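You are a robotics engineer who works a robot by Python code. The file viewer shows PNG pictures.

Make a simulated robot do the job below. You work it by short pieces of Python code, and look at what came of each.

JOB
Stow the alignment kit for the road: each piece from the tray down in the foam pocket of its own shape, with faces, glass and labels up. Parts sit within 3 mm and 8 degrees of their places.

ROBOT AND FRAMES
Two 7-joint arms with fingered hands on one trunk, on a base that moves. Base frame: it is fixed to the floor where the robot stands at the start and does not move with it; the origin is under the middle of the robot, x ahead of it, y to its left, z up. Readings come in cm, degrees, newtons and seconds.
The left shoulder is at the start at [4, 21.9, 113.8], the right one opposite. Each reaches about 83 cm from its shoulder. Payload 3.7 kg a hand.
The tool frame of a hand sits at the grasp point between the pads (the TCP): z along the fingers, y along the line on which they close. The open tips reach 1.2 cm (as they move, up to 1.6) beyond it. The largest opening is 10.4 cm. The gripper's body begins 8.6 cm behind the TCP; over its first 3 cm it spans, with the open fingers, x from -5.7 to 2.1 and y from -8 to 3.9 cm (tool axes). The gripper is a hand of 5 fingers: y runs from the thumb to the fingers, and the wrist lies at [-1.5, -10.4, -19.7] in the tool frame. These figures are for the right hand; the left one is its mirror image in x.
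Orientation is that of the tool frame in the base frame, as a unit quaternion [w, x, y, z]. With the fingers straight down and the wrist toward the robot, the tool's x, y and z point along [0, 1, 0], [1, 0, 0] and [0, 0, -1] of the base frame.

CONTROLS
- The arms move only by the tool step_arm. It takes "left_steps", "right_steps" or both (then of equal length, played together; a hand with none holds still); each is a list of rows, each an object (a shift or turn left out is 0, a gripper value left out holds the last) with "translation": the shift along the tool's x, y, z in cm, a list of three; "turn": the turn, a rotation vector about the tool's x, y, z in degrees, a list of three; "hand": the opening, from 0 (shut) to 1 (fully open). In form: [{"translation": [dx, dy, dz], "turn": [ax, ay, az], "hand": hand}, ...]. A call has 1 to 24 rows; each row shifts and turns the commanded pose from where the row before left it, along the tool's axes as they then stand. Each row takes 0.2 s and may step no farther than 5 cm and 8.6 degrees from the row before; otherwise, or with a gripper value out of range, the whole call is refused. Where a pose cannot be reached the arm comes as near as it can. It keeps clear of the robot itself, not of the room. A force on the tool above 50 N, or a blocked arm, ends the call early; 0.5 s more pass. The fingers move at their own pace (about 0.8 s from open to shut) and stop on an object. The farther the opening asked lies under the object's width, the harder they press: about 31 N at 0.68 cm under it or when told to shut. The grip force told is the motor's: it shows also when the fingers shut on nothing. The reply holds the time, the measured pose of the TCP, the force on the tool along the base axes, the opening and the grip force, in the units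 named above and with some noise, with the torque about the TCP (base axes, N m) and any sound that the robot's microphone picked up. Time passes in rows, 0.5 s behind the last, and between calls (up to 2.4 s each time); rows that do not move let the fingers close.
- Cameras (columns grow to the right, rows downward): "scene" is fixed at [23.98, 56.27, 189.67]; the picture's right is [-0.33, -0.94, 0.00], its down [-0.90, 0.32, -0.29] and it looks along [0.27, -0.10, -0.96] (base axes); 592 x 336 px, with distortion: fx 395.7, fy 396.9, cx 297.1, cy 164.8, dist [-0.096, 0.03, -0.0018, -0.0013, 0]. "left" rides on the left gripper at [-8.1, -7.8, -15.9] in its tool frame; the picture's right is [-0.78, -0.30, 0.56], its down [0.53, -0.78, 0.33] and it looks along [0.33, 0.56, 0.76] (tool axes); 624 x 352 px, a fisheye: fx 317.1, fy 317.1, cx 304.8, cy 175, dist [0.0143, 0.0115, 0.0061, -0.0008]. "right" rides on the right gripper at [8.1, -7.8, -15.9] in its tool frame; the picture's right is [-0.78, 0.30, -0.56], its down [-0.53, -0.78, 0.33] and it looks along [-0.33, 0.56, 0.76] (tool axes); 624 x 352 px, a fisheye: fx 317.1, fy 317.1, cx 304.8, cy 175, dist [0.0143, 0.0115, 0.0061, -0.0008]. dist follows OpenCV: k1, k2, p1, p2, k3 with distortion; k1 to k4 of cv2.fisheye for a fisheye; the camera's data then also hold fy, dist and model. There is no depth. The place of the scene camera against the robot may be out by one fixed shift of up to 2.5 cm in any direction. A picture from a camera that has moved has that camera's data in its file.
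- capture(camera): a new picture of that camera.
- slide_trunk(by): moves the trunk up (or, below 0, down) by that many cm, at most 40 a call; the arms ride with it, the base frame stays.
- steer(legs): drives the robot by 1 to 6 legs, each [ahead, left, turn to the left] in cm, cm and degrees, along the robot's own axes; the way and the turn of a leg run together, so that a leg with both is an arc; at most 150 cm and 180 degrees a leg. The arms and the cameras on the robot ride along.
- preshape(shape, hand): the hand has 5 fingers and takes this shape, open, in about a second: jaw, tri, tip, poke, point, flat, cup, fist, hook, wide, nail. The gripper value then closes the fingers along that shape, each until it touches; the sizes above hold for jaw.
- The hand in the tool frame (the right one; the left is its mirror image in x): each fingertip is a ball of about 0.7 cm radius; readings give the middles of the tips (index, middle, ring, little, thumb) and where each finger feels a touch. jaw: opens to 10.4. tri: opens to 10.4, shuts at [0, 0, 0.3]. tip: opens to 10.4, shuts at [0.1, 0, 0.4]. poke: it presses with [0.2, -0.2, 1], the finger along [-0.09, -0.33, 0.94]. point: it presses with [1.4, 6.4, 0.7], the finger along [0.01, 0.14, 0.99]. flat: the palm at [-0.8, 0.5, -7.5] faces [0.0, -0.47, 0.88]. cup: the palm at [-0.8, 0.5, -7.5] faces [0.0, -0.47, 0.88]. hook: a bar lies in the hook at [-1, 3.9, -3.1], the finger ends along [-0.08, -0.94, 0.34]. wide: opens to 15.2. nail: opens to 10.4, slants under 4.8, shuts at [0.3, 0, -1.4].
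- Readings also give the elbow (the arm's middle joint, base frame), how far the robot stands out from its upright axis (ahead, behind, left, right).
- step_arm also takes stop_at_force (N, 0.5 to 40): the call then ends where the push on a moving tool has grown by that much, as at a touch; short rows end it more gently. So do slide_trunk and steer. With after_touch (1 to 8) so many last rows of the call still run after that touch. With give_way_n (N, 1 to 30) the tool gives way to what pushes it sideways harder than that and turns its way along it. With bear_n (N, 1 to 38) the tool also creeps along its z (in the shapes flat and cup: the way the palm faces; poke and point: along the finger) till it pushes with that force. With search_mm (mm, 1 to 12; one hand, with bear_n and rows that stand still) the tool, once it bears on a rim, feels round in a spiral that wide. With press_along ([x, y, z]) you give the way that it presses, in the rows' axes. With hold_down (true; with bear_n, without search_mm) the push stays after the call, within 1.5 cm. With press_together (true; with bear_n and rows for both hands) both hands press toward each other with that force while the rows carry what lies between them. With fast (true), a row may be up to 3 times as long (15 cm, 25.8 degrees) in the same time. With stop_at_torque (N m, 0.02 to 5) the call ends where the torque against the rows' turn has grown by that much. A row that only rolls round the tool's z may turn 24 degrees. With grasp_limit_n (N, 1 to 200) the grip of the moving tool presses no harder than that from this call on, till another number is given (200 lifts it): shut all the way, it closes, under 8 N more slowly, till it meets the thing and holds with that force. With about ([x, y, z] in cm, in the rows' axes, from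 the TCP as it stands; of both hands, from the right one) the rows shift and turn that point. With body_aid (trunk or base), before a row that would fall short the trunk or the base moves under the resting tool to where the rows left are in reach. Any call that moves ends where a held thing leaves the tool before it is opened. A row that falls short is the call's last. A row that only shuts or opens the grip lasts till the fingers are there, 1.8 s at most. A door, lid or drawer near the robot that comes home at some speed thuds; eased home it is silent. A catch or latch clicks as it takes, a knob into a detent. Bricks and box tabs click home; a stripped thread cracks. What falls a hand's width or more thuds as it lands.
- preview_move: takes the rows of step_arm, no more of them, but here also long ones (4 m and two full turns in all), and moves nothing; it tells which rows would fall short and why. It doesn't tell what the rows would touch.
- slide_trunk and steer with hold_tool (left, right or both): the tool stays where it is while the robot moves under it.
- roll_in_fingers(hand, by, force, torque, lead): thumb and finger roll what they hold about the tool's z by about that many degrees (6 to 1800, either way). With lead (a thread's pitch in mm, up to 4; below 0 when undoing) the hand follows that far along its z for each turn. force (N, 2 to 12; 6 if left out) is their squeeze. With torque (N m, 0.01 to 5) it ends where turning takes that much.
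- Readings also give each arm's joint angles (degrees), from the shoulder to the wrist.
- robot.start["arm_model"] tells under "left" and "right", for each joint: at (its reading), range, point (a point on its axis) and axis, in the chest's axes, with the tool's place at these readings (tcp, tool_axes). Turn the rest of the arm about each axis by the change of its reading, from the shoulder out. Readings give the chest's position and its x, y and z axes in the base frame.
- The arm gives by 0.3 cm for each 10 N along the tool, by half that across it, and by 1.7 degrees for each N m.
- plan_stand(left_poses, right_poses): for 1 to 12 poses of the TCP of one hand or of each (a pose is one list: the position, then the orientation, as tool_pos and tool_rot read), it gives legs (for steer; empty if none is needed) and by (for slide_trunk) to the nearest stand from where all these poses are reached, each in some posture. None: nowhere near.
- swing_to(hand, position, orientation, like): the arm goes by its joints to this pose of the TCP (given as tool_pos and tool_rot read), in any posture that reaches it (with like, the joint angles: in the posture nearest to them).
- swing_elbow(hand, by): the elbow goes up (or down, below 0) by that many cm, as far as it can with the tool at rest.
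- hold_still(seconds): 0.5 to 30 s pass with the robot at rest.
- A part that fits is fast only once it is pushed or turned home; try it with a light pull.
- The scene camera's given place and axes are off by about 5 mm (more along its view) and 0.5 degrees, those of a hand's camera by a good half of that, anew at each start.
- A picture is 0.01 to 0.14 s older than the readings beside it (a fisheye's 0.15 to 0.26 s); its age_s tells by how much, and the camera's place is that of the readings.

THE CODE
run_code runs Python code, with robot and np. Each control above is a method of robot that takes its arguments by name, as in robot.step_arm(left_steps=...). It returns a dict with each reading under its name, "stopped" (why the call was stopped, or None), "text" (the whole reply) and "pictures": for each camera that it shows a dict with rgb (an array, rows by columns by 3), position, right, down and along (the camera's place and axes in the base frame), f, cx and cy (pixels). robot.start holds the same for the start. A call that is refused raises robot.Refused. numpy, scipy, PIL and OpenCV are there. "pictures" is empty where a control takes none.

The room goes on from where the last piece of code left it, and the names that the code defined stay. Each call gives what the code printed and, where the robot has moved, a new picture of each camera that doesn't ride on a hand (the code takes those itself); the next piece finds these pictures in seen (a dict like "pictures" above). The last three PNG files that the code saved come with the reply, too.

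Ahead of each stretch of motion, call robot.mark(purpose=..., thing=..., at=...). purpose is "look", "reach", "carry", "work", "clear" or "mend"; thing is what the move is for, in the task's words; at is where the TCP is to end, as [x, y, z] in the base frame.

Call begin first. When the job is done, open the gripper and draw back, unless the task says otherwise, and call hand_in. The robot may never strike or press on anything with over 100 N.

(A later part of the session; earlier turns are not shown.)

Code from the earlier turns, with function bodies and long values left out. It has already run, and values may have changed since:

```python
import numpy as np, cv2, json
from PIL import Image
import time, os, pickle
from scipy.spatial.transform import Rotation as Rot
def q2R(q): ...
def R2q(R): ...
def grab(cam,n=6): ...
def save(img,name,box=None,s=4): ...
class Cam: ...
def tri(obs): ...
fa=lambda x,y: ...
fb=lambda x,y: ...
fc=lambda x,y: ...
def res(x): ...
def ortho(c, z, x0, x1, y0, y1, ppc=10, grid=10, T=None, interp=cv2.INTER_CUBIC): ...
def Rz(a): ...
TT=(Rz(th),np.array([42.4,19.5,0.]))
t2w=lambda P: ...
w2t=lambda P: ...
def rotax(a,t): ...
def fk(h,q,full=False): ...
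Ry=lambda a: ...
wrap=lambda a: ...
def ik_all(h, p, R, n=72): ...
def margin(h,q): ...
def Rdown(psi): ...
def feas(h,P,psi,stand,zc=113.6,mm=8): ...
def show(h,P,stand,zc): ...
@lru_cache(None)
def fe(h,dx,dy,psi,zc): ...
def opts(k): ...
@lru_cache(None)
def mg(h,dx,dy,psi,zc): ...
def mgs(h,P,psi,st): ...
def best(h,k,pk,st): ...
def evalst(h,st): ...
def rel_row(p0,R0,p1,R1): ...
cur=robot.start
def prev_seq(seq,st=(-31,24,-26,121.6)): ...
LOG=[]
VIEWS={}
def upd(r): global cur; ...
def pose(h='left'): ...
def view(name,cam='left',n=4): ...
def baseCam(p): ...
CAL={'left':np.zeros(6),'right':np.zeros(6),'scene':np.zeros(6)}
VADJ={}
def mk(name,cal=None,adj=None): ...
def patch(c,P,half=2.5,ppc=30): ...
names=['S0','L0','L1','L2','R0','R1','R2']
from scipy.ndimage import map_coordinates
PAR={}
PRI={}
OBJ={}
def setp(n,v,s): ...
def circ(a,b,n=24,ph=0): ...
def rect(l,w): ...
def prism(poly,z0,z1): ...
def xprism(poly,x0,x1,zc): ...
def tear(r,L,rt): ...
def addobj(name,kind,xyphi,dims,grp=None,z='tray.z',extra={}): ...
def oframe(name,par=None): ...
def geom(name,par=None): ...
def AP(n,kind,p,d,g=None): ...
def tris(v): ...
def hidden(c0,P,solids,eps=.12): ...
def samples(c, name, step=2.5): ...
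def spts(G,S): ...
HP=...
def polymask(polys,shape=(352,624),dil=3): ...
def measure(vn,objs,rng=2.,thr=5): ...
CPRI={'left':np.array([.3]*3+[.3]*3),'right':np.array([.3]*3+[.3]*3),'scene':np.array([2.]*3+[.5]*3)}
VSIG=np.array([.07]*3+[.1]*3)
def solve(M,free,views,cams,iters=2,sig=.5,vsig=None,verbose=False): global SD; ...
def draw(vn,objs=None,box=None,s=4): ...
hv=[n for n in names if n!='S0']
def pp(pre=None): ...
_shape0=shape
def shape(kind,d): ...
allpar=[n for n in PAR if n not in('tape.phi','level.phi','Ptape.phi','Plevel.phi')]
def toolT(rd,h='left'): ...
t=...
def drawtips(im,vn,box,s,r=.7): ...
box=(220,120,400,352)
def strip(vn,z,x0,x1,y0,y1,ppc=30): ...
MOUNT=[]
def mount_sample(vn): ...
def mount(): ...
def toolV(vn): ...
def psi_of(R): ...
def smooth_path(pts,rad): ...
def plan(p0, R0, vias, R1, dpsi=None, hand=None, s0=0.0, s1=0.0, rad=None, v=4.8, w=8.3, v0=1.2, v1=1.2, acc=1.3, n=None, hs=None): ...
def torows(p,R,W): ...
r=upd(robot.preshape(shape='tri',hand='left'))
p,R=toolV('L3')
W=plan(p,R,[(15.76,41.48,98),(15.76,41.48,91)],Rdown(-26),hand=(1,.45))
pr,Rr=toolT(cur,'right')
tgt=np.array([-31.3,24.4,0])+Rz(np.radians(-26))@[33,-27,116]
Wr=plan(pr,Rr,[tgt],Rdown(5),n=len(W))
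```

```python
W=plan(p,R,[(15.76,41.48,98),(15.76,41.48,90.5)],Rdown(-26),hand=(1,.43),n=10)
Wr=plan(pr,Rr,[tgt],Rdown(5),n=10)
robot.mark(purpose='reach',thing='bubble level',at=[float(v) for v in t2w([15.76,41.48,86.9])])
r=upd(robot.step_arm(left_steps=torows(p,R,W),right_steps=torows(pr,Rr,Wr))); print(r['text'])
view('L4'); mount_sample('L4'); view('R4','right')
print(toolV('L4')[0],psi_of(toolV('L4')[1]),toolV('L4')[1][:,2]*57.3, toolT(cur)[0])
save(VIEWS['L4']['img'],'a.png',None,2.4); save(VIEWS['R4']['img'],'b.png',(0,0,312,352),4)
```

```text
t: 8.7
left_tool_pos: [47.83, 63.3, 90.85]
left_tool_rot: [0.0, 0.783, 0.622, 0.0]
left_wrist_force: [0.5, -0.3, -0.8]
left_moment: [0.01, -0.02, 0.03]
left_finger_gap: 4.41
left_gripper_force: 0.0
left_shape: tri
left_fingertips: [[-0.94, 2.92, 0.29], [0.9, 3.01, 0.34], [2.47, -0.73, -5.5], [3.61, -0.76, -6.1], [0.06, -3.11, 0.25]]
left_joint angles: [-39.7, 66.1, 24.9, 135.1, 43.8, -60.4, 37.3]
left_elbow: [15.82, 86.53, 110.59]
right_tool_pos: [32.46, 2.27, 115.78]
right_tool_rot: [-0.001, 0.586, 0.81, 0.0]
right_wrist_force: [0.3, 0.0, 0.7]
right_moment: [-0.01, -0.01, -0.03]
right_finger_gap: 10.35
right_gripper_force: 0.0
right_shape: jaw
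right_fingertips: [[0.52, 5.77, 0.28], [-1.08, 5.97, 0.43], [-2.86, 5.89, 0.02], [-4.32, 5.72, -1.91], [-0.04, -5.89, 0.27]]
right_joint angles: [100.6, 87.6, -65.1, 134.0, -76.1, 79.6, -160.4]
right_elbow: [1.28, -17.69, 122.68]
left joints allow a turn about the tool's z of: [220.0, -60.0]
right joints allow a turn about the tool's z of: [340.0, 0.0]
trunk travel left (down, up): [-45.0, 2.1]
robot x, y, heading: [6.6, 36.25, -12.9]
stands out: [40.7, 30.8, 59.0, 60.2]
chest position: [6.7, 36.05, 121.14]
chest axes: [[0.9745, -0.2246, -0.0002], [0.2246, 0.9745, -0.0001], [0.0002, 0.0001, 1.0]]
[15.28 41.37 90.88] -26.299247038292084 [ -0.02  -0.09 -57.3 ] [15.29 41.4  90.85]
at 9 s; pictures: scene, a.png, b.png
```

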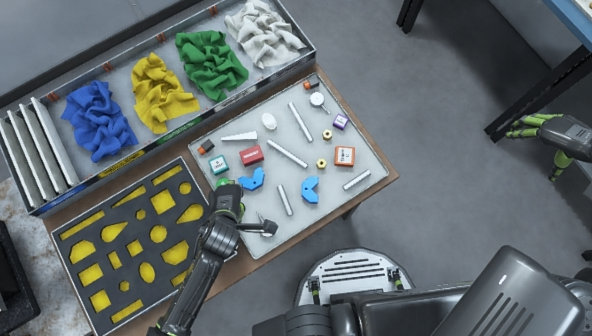

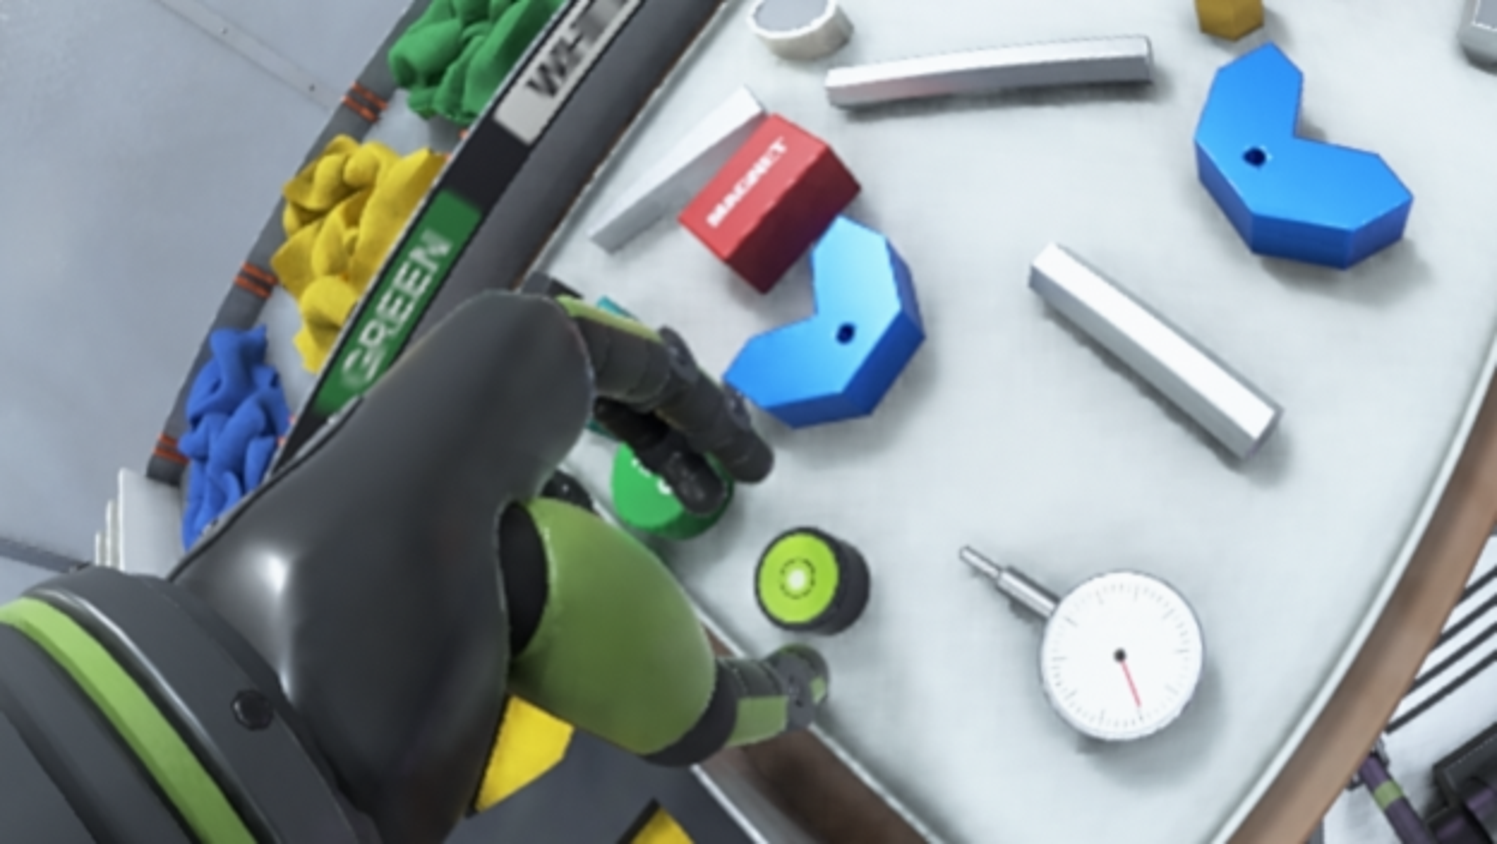

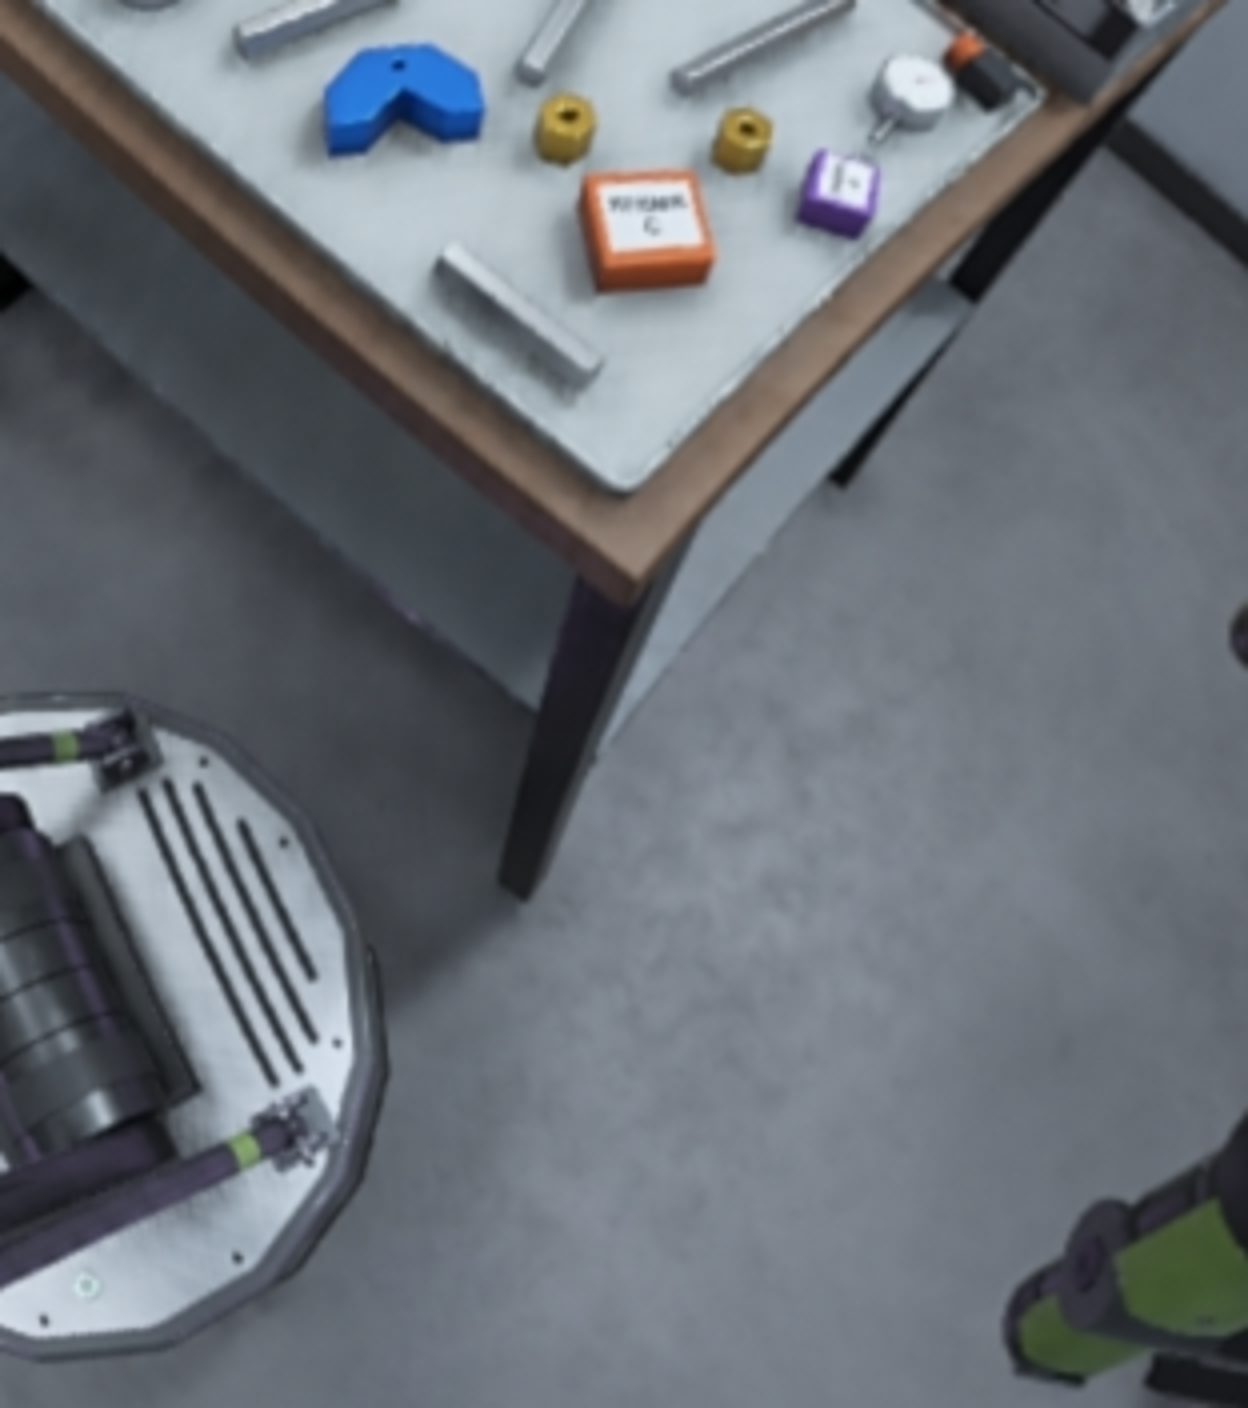

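```python
PALM=np.array([(-40,490),(60,465),(140,475),(270,350),(385,250),(430,236),(480,245),(497,300),(495,360),(470,400),(440,420),(430,585),(405,640),(380,704),(-40,704)],float)/2
def sph_uv(c,P,r):
    d=P-c.pos; d/=np.linalg.norm(d); a=np.cross(d,[0,.3,1]); a/=np.linalg.norm(a); b=np.cross(d,a); return c.proj(P+circ(r,r,16)@np.array([a,b]))
def fingerchains(tips):
    ch=[]
    for i in(0,1):
        f=np.array(tips[i]); y=f[1]
        ch.append([(f,.75),(f+[0,1.45-.17*y,-1.9],.85),(np.array([f[0],2.6+.5*y,-3.9]),.95),(np.array([f[0],4.0,-7.3]),1.0)])
    f=np.array(tips[4]); y=-f[1]
    ch.append([(f,.85),(f+[0,-1.6+.22*y,-1.6],.9),(np.array([0,-2.9-.42*y,-3.6]),1.15),(np.array([0,-3.6-.15*y,-7.0]),1.9)])
    return ch
def handmask(vn,dil=2):
    c=mk(vn); t,R=toolV(vn); polys=[PALM]
    for ch in fingerchains(VIEWS[vn]['rd']['left_fingertips']):
        U=[sph_uv(c,t+R@p,r) for p,r in ch]
        for a,b in zip(U,U[1:]): polys.append(cv2.convexHull(np.vstack([a,b]).astype(np.float32))[:,0])
    return polymask(polys,dil=dil)
def showmask(im,vn,box,s):
    cs,_=cv2.findContours(VIEWS[vn]['mask'].astype(np.uint8),cv2.RETR_LIST,cv2.CHAIN_APPROX_NONE)
    for k in cs: cv2.polylines(im,[((k[:,0]+.5-box[:2])*s).astype(np.int32)],True,(255,128,0),1)
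    return im
view('L5'); print(VIEWS['L4']['position'],VIEWS['L5']['position'])
VIEWS['L3']['mask']=VIEWS['L2']['mask']; VIEWS['L5']['mask']=handmask('L5'); VIEWS['R4']['mask']=VIEWS['R2']['mask']
for v in('L3','L5','R4'): VIEWS[v]['objs']=list(OBJ)
names+=['L3','L5','R4']; hv+=['L3','L5','R4']
for rng in(4,2.5):
    M=sum([measure(v,VIEWS[v]['objs'],rng) for v in('L5','R4','L3')],[]); print(solve(M,[],['L5','R4','L3'],[],sig=rng/3,vsig=VSIG*3),VADJ['L5'],VADJ['R4'],VADJ['L3'])
for rng in(1.5,1.2,1.,1.):
    M=sum([measure(v,VIEWS[v]['objs'],rng*(1.5 if v=='L5' else 1)) for v in names],[]); print(solve(M,allpar,hv,['left','right','scene'],sig=.4))
print(CAL,VADJ); pp(); print(toolV('L5'))
box=(200,0,624,352); Image.fromarray(showmask(drawtips(draw('L5',None,box,3.8),'L5',box,3.8),'L5',box,3.8)).save('a.png')
```

```text
[ 38.23  57.16 106.81] [ 38.23  57.16 106.81]
(3327, 0.3910422406582535) [ 0.01  0.06 -0.15 -0.09 -0.02  0.04] [0.01 0.06 0.04 0.08 0.11 0.07] [-0.06  0.04  0.08  0.01  0.1   0.03]
(3282, 0.2743274226011787) [ 0.01  0.08 -0.16 -0.12 -0.04  0.03] [-0.01  0.02  0.06  0.17  0.13  0.1 ] [-0.03  0.06  0.09  0.01  0.14 -0.  ]
(11290, 0.1939912080869362)
(11130, 0.19021644418253408)
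(11069, 0.19015031790528877)
(11062, 0.1897718039309838)
{'left': array([-0.25, -0.21,  0.11, -0.11,  0.37,  0.38]), 'right': array([-0.01,  0.02,  0.46, -0.13, -0.19,  0.01]), 'scene': array([ 0.9 , -0.87,  0.6 ,  0.11, -0.16,  0.06])} {'L0': array([ 0.04,  0.02, -0.04,  0.03,  0.06,  0.06]), 'L1': array([-0.02, -0.09,  0.03,  0.  , -0.15, -0.05]), 'L2': array([ 0.02,  0.01,  0.04, -0.02,  0.06, -0.06]), 'R0': array([-0.01, -0.02,  0.02,  0.02,  0.01,  0.04]), 'R1': array([-0.04, -0.03, -0.05, -0.03,  0.07, -0.09]), 'R2': array([ 0.04, -0.01,  0.02, -0.08, -0.06, -0.02]), 'L5': array([ 0.01,  0.04, -0.1 , -0.02, -0.02,  0.03]), 'R4': array([-0.  ,  0.05,  0.  ,  0.09,  0.06,  0.08]), 'L3': array([-0.04,  0.04,  0.07,  0.01,  0.1 , -0.02])}
tray z=85.43
foam z=87.08 h=0.73
orange x=12.54 y=10.03 phi=-37.67 l=5.09 h=2.18 lab=4.25 lab2=3.73
teal x=28.85 y=40.04 phi=-7.20 l=4.10 h=2.25 lab=3.14 lab2=3.17
purple x=21.50 y=5.24 phi=29.41 l=3.25 h=2.19 lab=2.82 lab2=2.53
magnet x=26.16 y=31.32 phi=79.33 l=5.69 w=3.63 h=2.93
tape x=22.81 y=41.85 phi=0.00 r=2.13 h=1.99
level x=15.75 y=41.50 phi=0.00 r=1.59 h=1.81 ri=1.33
mirror x=32.35 y=22.04 phi=-1.13 a=2.74 b=1.76 h=1.81 ai=2.22 bi=1.38
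wedge x=32.78 y=31.54 phi=64.24 l=9.89 wb=2.41 wt=0.63 h=1.76
nutA x=20.28 y=10.54 phi=-83.32
nut r=1.38 h=2.13 ri=0.39
nutB x=14.12 y=16.55 phi=-1.69
rodLA x=27.61 y=14.69 phi=-4.96
rodL r=0.90 l=12.94
rodLB x=21.64 y=22.82 phi=22.42
rodSA x=5.25 y=10.95 phi=90.83
rodS r=0.91 l=8.45
rodSB x=10.99 y=30.17 phi=-11.46
brA x=9.83 y=23.08 phi=-123.97
br D=4.38 W=6.96 xn=0.32 wn=1.80 xs=0.00 wb=1.59 h=2.20 ri=0.30 xh=-1.01
brB x=20.14 y=34.53 phi=-2.10
plugA x=36.02 y=5.59 phi=82.77
plug l=4.25 lb=2.93 w=2.06 h=2.07 r=1.08
plugB x=35.35 y=40.81 phi=100.57
dialA x=30.77 y=7.07 phi=-171.01
dial r=2.03 h=2.02 rs=0.23 l1=4.00 l2=5.52 zs=0.93 rt=0.14
dialB x=6.92 y=37.89 phi=2.39
Plong1 x=33.77 y=79.26 phi=89.82
Plong l=13.11 w=1.99
Plong2 x=7.89 y=58.90 phi=89.84
Pshort1 x=33.70 y=53.48 phi=89.91
Pshort l=8.61 w=1.98
Pshort2 x=7.94 y=78.42 phi=89.88
Pwedge x=33.74 y=65.23 phi=89.74 l=10.09 wb=2.58 wt=0.69
Pbr1 x=27.89 y=82.22 phi=179.70
Pbr D=4.57 W=7.14 xs=-0.02 wb=1.63
Pbr2 x=13.70 y=61.01 phi=-0.09
Pdial1 x=27.87 y=73.96 phi=-90.09
Pdial r=2.21 L=5.47 rt=0.39
Pdial2 x=20.85 y=51.74 phi=89.78
Phex1 x=27.84 y=64.40 phi=90.00
Phex r=1.47
Phex2 x=13.76 y=76.23 phi=90.00
Porange x=27.83 y=57.80 phi=-0.14 l=5.37 w=5.37
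Pteal x=13.75 y=83.21 phi=-0.08 l=4.44 w=4.44
Ppurple x=20.89 y=69.70 phi=0.20 l=3.57 w=3.54
Pmagnet x=20.92 y=82.62 phi=89.80 l=5.95 w=3.94
Plevel x=27.80 y=50.96 phi=0.00 r=1.70
Ptape x=20.87 y=62.67 phi=0.00 r=2.28
Pmirror x=13.71 y=69.68 phi=-0.13 a=2.79 b=1.83
Pplug1 x=20.89 y=75.55 phi=-0.09
Pplug l=4.54 w=2.35
Pplug2 x=13.69 y=51.92 phi=89.88
(array([15.3 , 41.41, 90.78]), array([[ 0.44,  0.9 ,  0.  ],
       [ 0.9 , -0.44, -0.  ],
       [-0.  ,  0.  , -1.  ]]))
at 9 s; pictures: a.png
```

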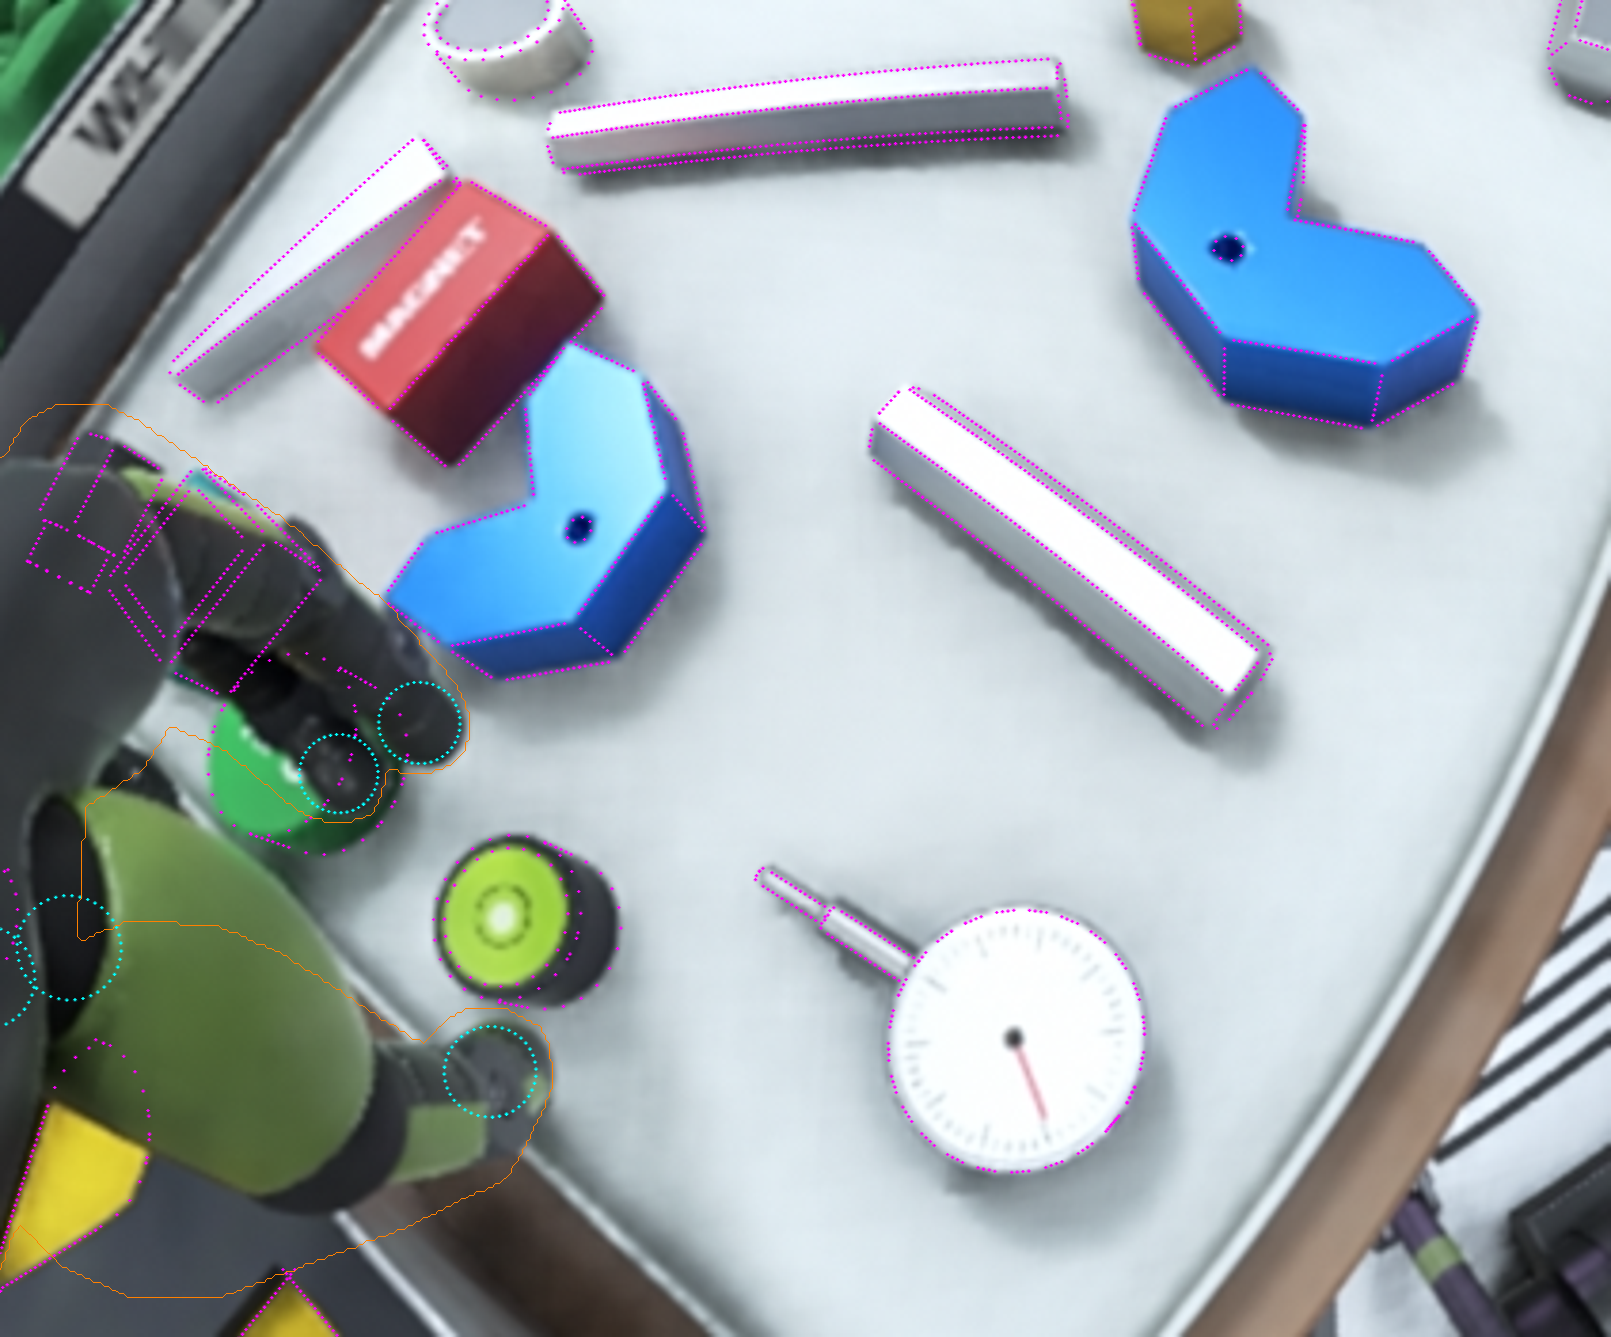

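```python
def fingerchains(tips):
    ch=[]
    for i in(0,1):
        f=np.array(tips[i]); y=f[1]
        ch.append([(f,.75),(f+[0,1.25-.17*y,-1.9],.8),(np.array([f[0],2.4+.5*y,-3.9]),.85),(np.array([f[0],3.6,-7.0]),.9)])
    f=np.array(tips[4]); y=-f[1]
    ch.append([(f,.85),(f+[0,-1.5+.22*y,-1.6],.85),(np.array([-.2,-2.6-.42*y,-3.6]),1.15),(np.array([-.8,-2.6-.25*y,-5.5]),1.8),(np.array([-1.3,-1.9-.2*y,-7.6]),1.5)])
    return ch
VIEWS['L5']['mask']=handmask('L5')
STATE={'objs':list(OBJ),'n':5}
def look(tag='',skip=(),n=4,rngs=(4,2.5,1.5,1.5)):
    STATE['n']+=1; vn='L%d'%STATE['n']; view(vn,'left',n); mount_sample(vn); p=VIEWS[vn]; p['objs']=list(STATE['objs']); p['mask']=handmask(vn); p['tag']=tag
    ob=[k for k in p['objs'] if k not in skip]
    for rng in rngs: s=solve(measure(vn,ob,rng),[],[vn],[],sig=max(.4,rng/3),vsig=VSIG*2)
    t,R=toolV(vn); STATE['last']=vn; STATE['pose']=(t,R)
    print(vn,tag,'fit',s[0],round(s[1],2),'adj',VADJ[vn],'tcp',t,'psi %.2f'%psi_of(R),'tilt',R[:2,2]*57.3); return vn
def brief(r):
    print('t',r['t'],'stopped',r['stopped'],'tcp',w2t(r['left_tool_pos']),'F',r['left_wrist_force'],'gap',r['left_finger_gap'],'grip',r['left_gripper_force'],'q',r['left_joint angles'])
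    ex=[k for k in r if k not in LOG[0] and k not in('pictures','right joints allow a turn about the tool\'s z of','left joints allow a turn about the tool\'s z of')]
    for k in ex: print('   ',k,':',r[k])
def run(W,extra=[],start=None,**kw):
    p,R=start or STATE['pose']; rows=torows(p,R,W)+extra
    r=upd(robot.step_arm(left_steps=rows,**kw)); brief(r); STATE['pose']=(W[-1][0],W[-1][1]) if W else STATE['pose']; return r
def pic(vn,name='a.png',box=(200,100,480,352),s=4,objs=None):
    Image.fromarray(showmask(drawtips(draw(vn,objs,box,s),vn,box,s),vn,box,s)).save(name)
STATE['pose']=toolV('L5')
p,R=STATE['pose']; g=np.array([PAR['level.x'],PAR['level.y'],PAR['tray.z']+1.3+.3])
W=plan(p,R,[g+[0,0,2],g],Rdown(-26),rad=[(2,1)],v=1.2,v0=.8,v1=.5); print(len(W),g)
r=run(W,stop_at_force=4)
vn=look('at level'); pic(vn)
```

```text
4 [15.75 41.5  87.03]
t 10.5 stopped None tcp [15.84 41.56 86.93] F [0.5, 0.3, -0.1] gap 4.41 grip 0.0 q [-36.0, 65.2, 14.9, 130.5, 37.6, -55.4, 38.5]
L6 at level fit 1078 0.24 adj [-0.07  0.05  0.11  0.03  0.09 -0.05] tcp [15.83 41.56 87.15] psi -25.84 tilt [-0.09  0.08]
at 11 s; pictures: scene, a.png
```

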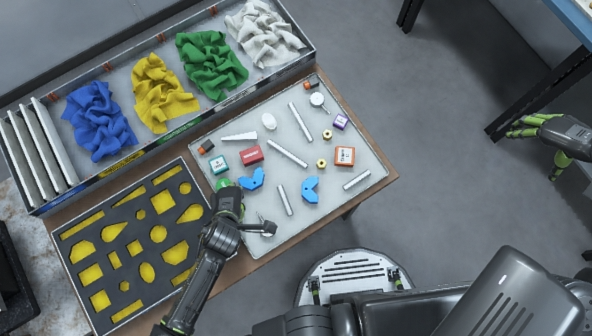

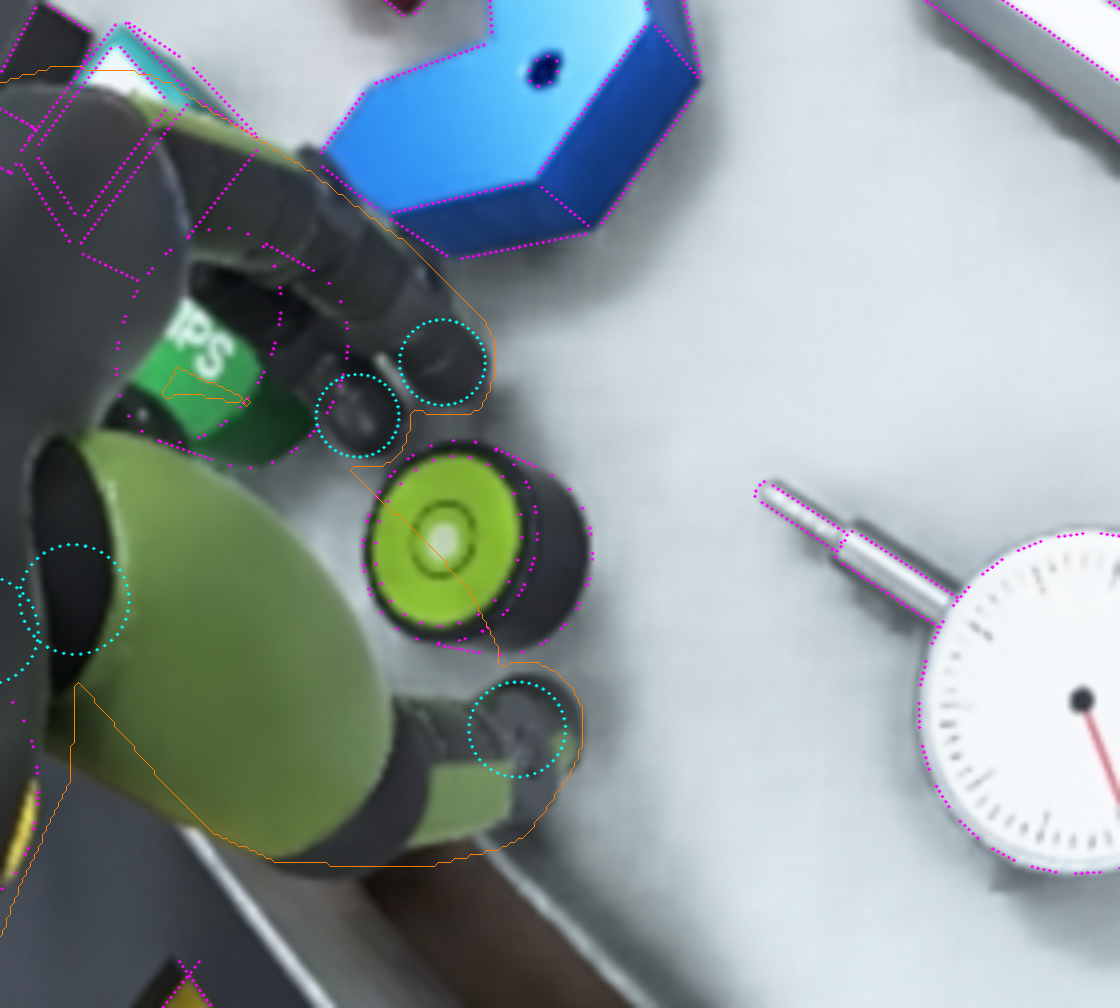

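```python
def fingerchains(tips):
    ch=[]
    for i in(0,1):
        f=np.array(tips[i]); y=f[1]
        ch.append([(f,.75),(f+[0,1.3-.17*y,-1.9],.85),(np.array([f[0],2.5+.5*y,-3.9]),.9),(np.array([f[0],3.6,-7.0]),.9)])
    f=np.array(tips[4]); y=-f[1]
    ch.append([(f,.85),(f+[0,-1.5+.22*y,-1.6],.85),(np.array([-.1,-2.8-.42*y,-3.6]),1.15),(np.array([-.3,-3.2-.25*y,-5.5]),1.7),(np.array([-.6,-2.7-.2*y,-7.6]),1.5)])
    return ch
VIEWS['L6']['mask']=handmask('L6'); VIEWS['L5']['mask']=handmask('L5')
p,R=STATE['pose']
W=[(g,R,.33),(g,R,.33)]
r=run(W,extra=[{'hand':0.0}],grasp_limit_n=10); print(r['text'])
vn=look('level gripped',skip=['level']); pic(vn)
```

```text
t 12.2 stopped None tcp [15.77 41.52 86.86] F [-0.8, -0.6, 0.2] gap 2.73 grip 7.9 q [-36.0, 64.9, 14.6, 130.5, 37.2, -55.3, 38.6]
    left_mean force : [0.09, -0.29, 0.3]
    left_touch : [[-0.6, 1.43, 0.43], [0.7, 1.52, 0.26], None, None, [0.06, -1.51, 0.34]]
    right_mean force : [-0.02, 0.17, 0.1]
t: 12.2
left_tool_pos: [48.27, 63.52, 86.86]
left_tool_rot: [0.0, 0.78, 0.626, -0.001]
left_wrist_force: [-0.8, -0.6, 0.2]
left_mean force: [0.09, -0.29, 0.3]
left_moment: [0.05, 0.0, -0.01]
left_finger_gap: 2.73
left_gripper_force: 7.9
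left_shape: tri
left_fingertips: [[-0.78, 1.92, 0.41], [0.81, 2.1, 0.28], [2.5, -0.73, -6.07], [3.61, -0.86, -6.59], [0.01, -2.11, 0.3]]
left_touch: [[-0.6, 1.43, 0.43], [0.7, 1.52, 0.26], -, -, [0.06, -1.51, 0.34]]
left_joint angles: [-36.0, 64.9, 14.6, 130.5, 37.2, -55.3, 38.6]
left_elbow: [16.13, 86.0, 109.53]
right_tool_pos: [32.48, 2.27, 115.79]
right_tool_rot: [-0.001, 0.586, 0.81, 0.0]
right_wrist_force: [-0.5, -0.1, 0.4]
right_mean force: [-0.02, 0.17, 0.1]
right_moment: [0.0, -0.02, 0.0]
right_finger_gap: 10.35
right_gripper_force: 0.1
right_shape: jaw
right_fingertips: [[0.52, 5.77, 0.28], [-1.08, 5.97, 0.43], [-2.86, 5.89, 0.02], [-4.32, 5.72, -1.91], [-0.04, -5.89, 0.27]]
right_joint angles: [100.6, 87.6, -65.1, 134.0, -76.1, 79.6, -160.4]
right_elbow: [1.28, -17.69, 122.68]
left joints allow a turn about the tool's z of: [210.0, -60.0]
trunk travel left (down, up): [-45.0, 2.1]
robot x, y, heading: [6.6, 36.25, -12.9]
stands out: [40.7, 30.8, 58.6, 60.2]
chest position: [6.71, 36.05, 121.14]
chest axes: [[0.9745, -0.2245, -0.0003], [0.2245, 0.9745, -0.0001], [0.0003, 0.0001, 1.0]]
L7 level gripped fit 1042 0.24 adj [-0.1   0.13  0.09  0.04  0.01 -0.11] tcp [15.74 41.52 86.88] psi -25.81 tilt [-0.1   0.08]
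at 12 s; pictures: scene, a.png
```

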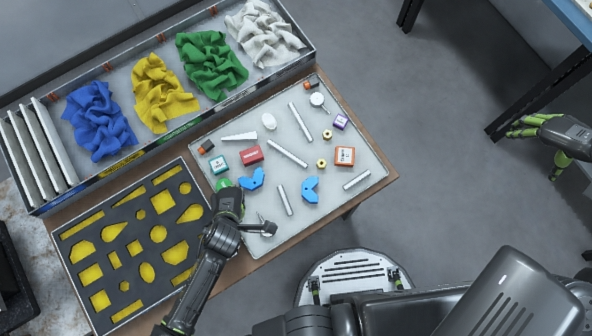

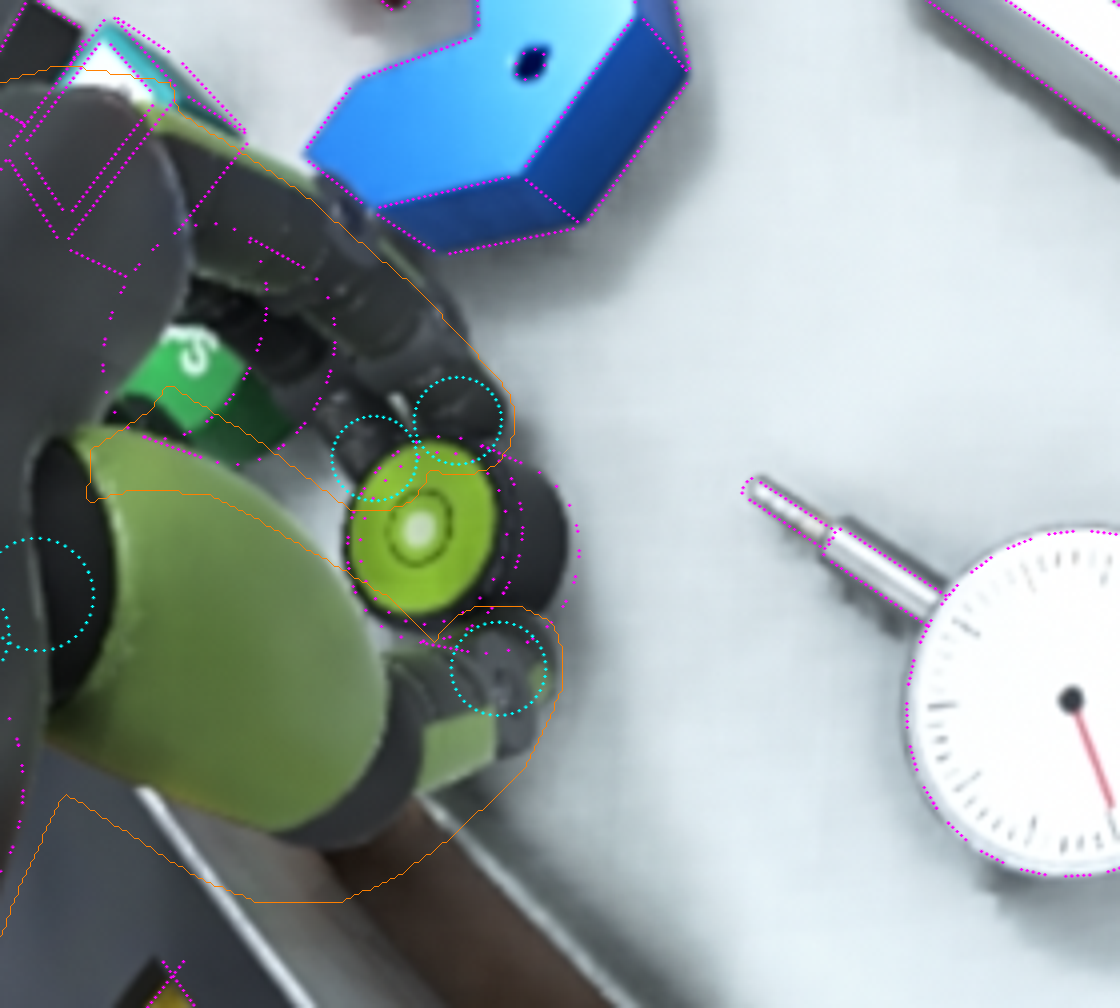

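```python
def mkfree(name,src,t,R,sig):
    m=dict(OBJ[src]['m']); e=np.degrees(np.arctan2(R[1,0],R[0,0])); rv=Rot.from_matrix(Rz(np.radians(e)).T@R).as_rotvec(degrees=True)
    for k,v,s in zip(('x','y','z','phi','rx','ry'),(*t,e+rv[2],rv[0],rv[1]),sig): setp(name+'.'+k,v,s); m[k]=name+'.'+k
    OBJ[name]=dict(kind=OBJ[src]['kind'],m=m); return [name+'.'+k for k in('x','y','z','phi','rx','ry')]
def fit_obj(vn,name,fr,rngs=(5,3,2,1.5,1.5)):
    if OBJ[name]['kind'] in('cyl','level'): fr=[f for f in fr if not f.endswith('.phi')]
    for rng in rngs: s=solve(measure(vn,[name],rng),fr,[],[],sig=max(.4,rng/3))
    return s
def fit_held(vn,part,t,R,sig=(.3,.3,.05,4,1,1),rngs=(5,3,2,1.5,1.5)):
    fr=mkfree('H',part,t,R,sig); p=VIEWS[vn]; p['objs']=[k for k in p['objs'] if k not in(part,'H')]+['H']
    s=fit_obj(vn,'H',fr,rngs); t1,R1,d=oframe('H'); tt,Rt=toolV(vn); STATE['inhand']=((t1-tt)@Rt,Rt.T@R1); STATE['part']=part
    print('held',part,s[0],round(s[1],2),'pose',t1,'phi %.1f rx %.1f ry %.1f'%(d['phi'],d['rx'],d['ry']),'moved',t1-t,'dphi %.1f'%wrap(d['phi']-PRI['H.phi'][0]),'in tool',STATE['inhand'][0],'sd',np.array([SD.get(f,0) for f in fr]))
t,R,_=oframe('level'); fit_held(vn,'level',t,R); pic(vn,'a.png',(250,170,390,300),7)
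STATE['objs'].remove('level')
def place_pose(pocket,dz,phi=None,psi=None,upright=True):
    # tool pose that puts the held part's base dz over the pocket's floor
    hp,hR=STATE['inhand']; tp,Rp,d=oframe(pocket); phi=d['phi'] if phi is None else phi
    R=Rz(np.radians(phi))@hR.T
    if psi is not None: R=Rz(np.radians(psi-psi_of(R)))@R
    if not upright: R=Rdown(psi_of(R))
    return tp+[0,0,dz]-R@hp,R
p,R=STATE['pose']; tg,Rt=place_pose('Plevel',1.5,psi=-15,upright=False)
W=plan(p,R,[p+[0,0,6.5],np.r_[tg[:2],p[2]+6.5],tg],Rt,s0=3,s1=2,rad=[(3,4),(4,2.5)],v0=.8,v1=.5); print(len(W),tg)
robot.mark(purpose='carry',thing='bubble level',at=[float(v) for v in t2w(tg-[0,0,1.3])])
r=run(W,extra=[{}])
def look_held(tag=''):
    vn=look(tag); tt,Rt=toolV(vn); hp,hR=STATE['inhand']; part=STATE['part']
    fit_held(vn,part,tt+Rt@hp,Rt@hR,sig=(.1,.1,.04,2,1.5,1.5),rngs=(3,2,1.5,1.5))
    ob=[k for k in VIEWS[vn]['objs'] if k!='H']; ih=STATE['inhand']
    solve(measure(vn,ob,1.5),[],[vn],[],sig=.4,vsig=VSIG*2); STATE['pose']=toolV(vn); tt,Rt=STATE['pose']
    mkfree('H',part,tt+Rt@ih[0],Rt@ih[1],(.1,.1,.04,2,1.5,1.5)); print('  part at',oframe('H')[0],'phi %.1f'%PAR['H.phi']); return vn
vn=look_held('over level pocket'); print(oframe('Plevel')[0]); pic(vn,'b.png',(200,0,624,352),3.5)
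```

```text
held level 26 0.19 pose [15.98 41.49 85.43] phi 0.0 rx -0.3 ry 0.5 moved [ 0.23 -0.01 -0.  ] dphi 0.0 in tool [0.07 0.23 1.45] sd [0.04 0.03 0.05 0.   0.79 0.78]
8 [27.56 50.95 90.03]
t 14.5 stopped None tcp [27.53 50.96 89.95] F [-0.6, 1.0, 0.1] gap 2.39 grip 10.4 q [-35.4, 75.5, 24.5, 107.3, 57.7, -49.0, 29.4]
    left_touch : [[-0.58, 1.46, 0.4], [0.66, 1.69, 0.42], None, None, [0.1, -1.54, 0.33]]
L8 over level pocket fit 919 0.25 adj [ 0.12 -0.06  0.07  0.01  0.21  0.06] tcp [27.58 51.03 90.09] psi -15.16 tilt [-0.17  0.13]
held level 26 0.19 pose [27.75 51.08 88.63] phi 10.7 rx -0.1 ry -0.3 moved [-0.07  0.04  0.  ] dphi 0.0 in tool [0.09 0.15 1.45] sd [0.04 0.03 0.04 0.   0.98 0.95]
  part at [27.75 51.08 88.63] phi 10.7
[27.8  50.96 87.08]
at 14 s; pictures: scene, a.png, b.png
```

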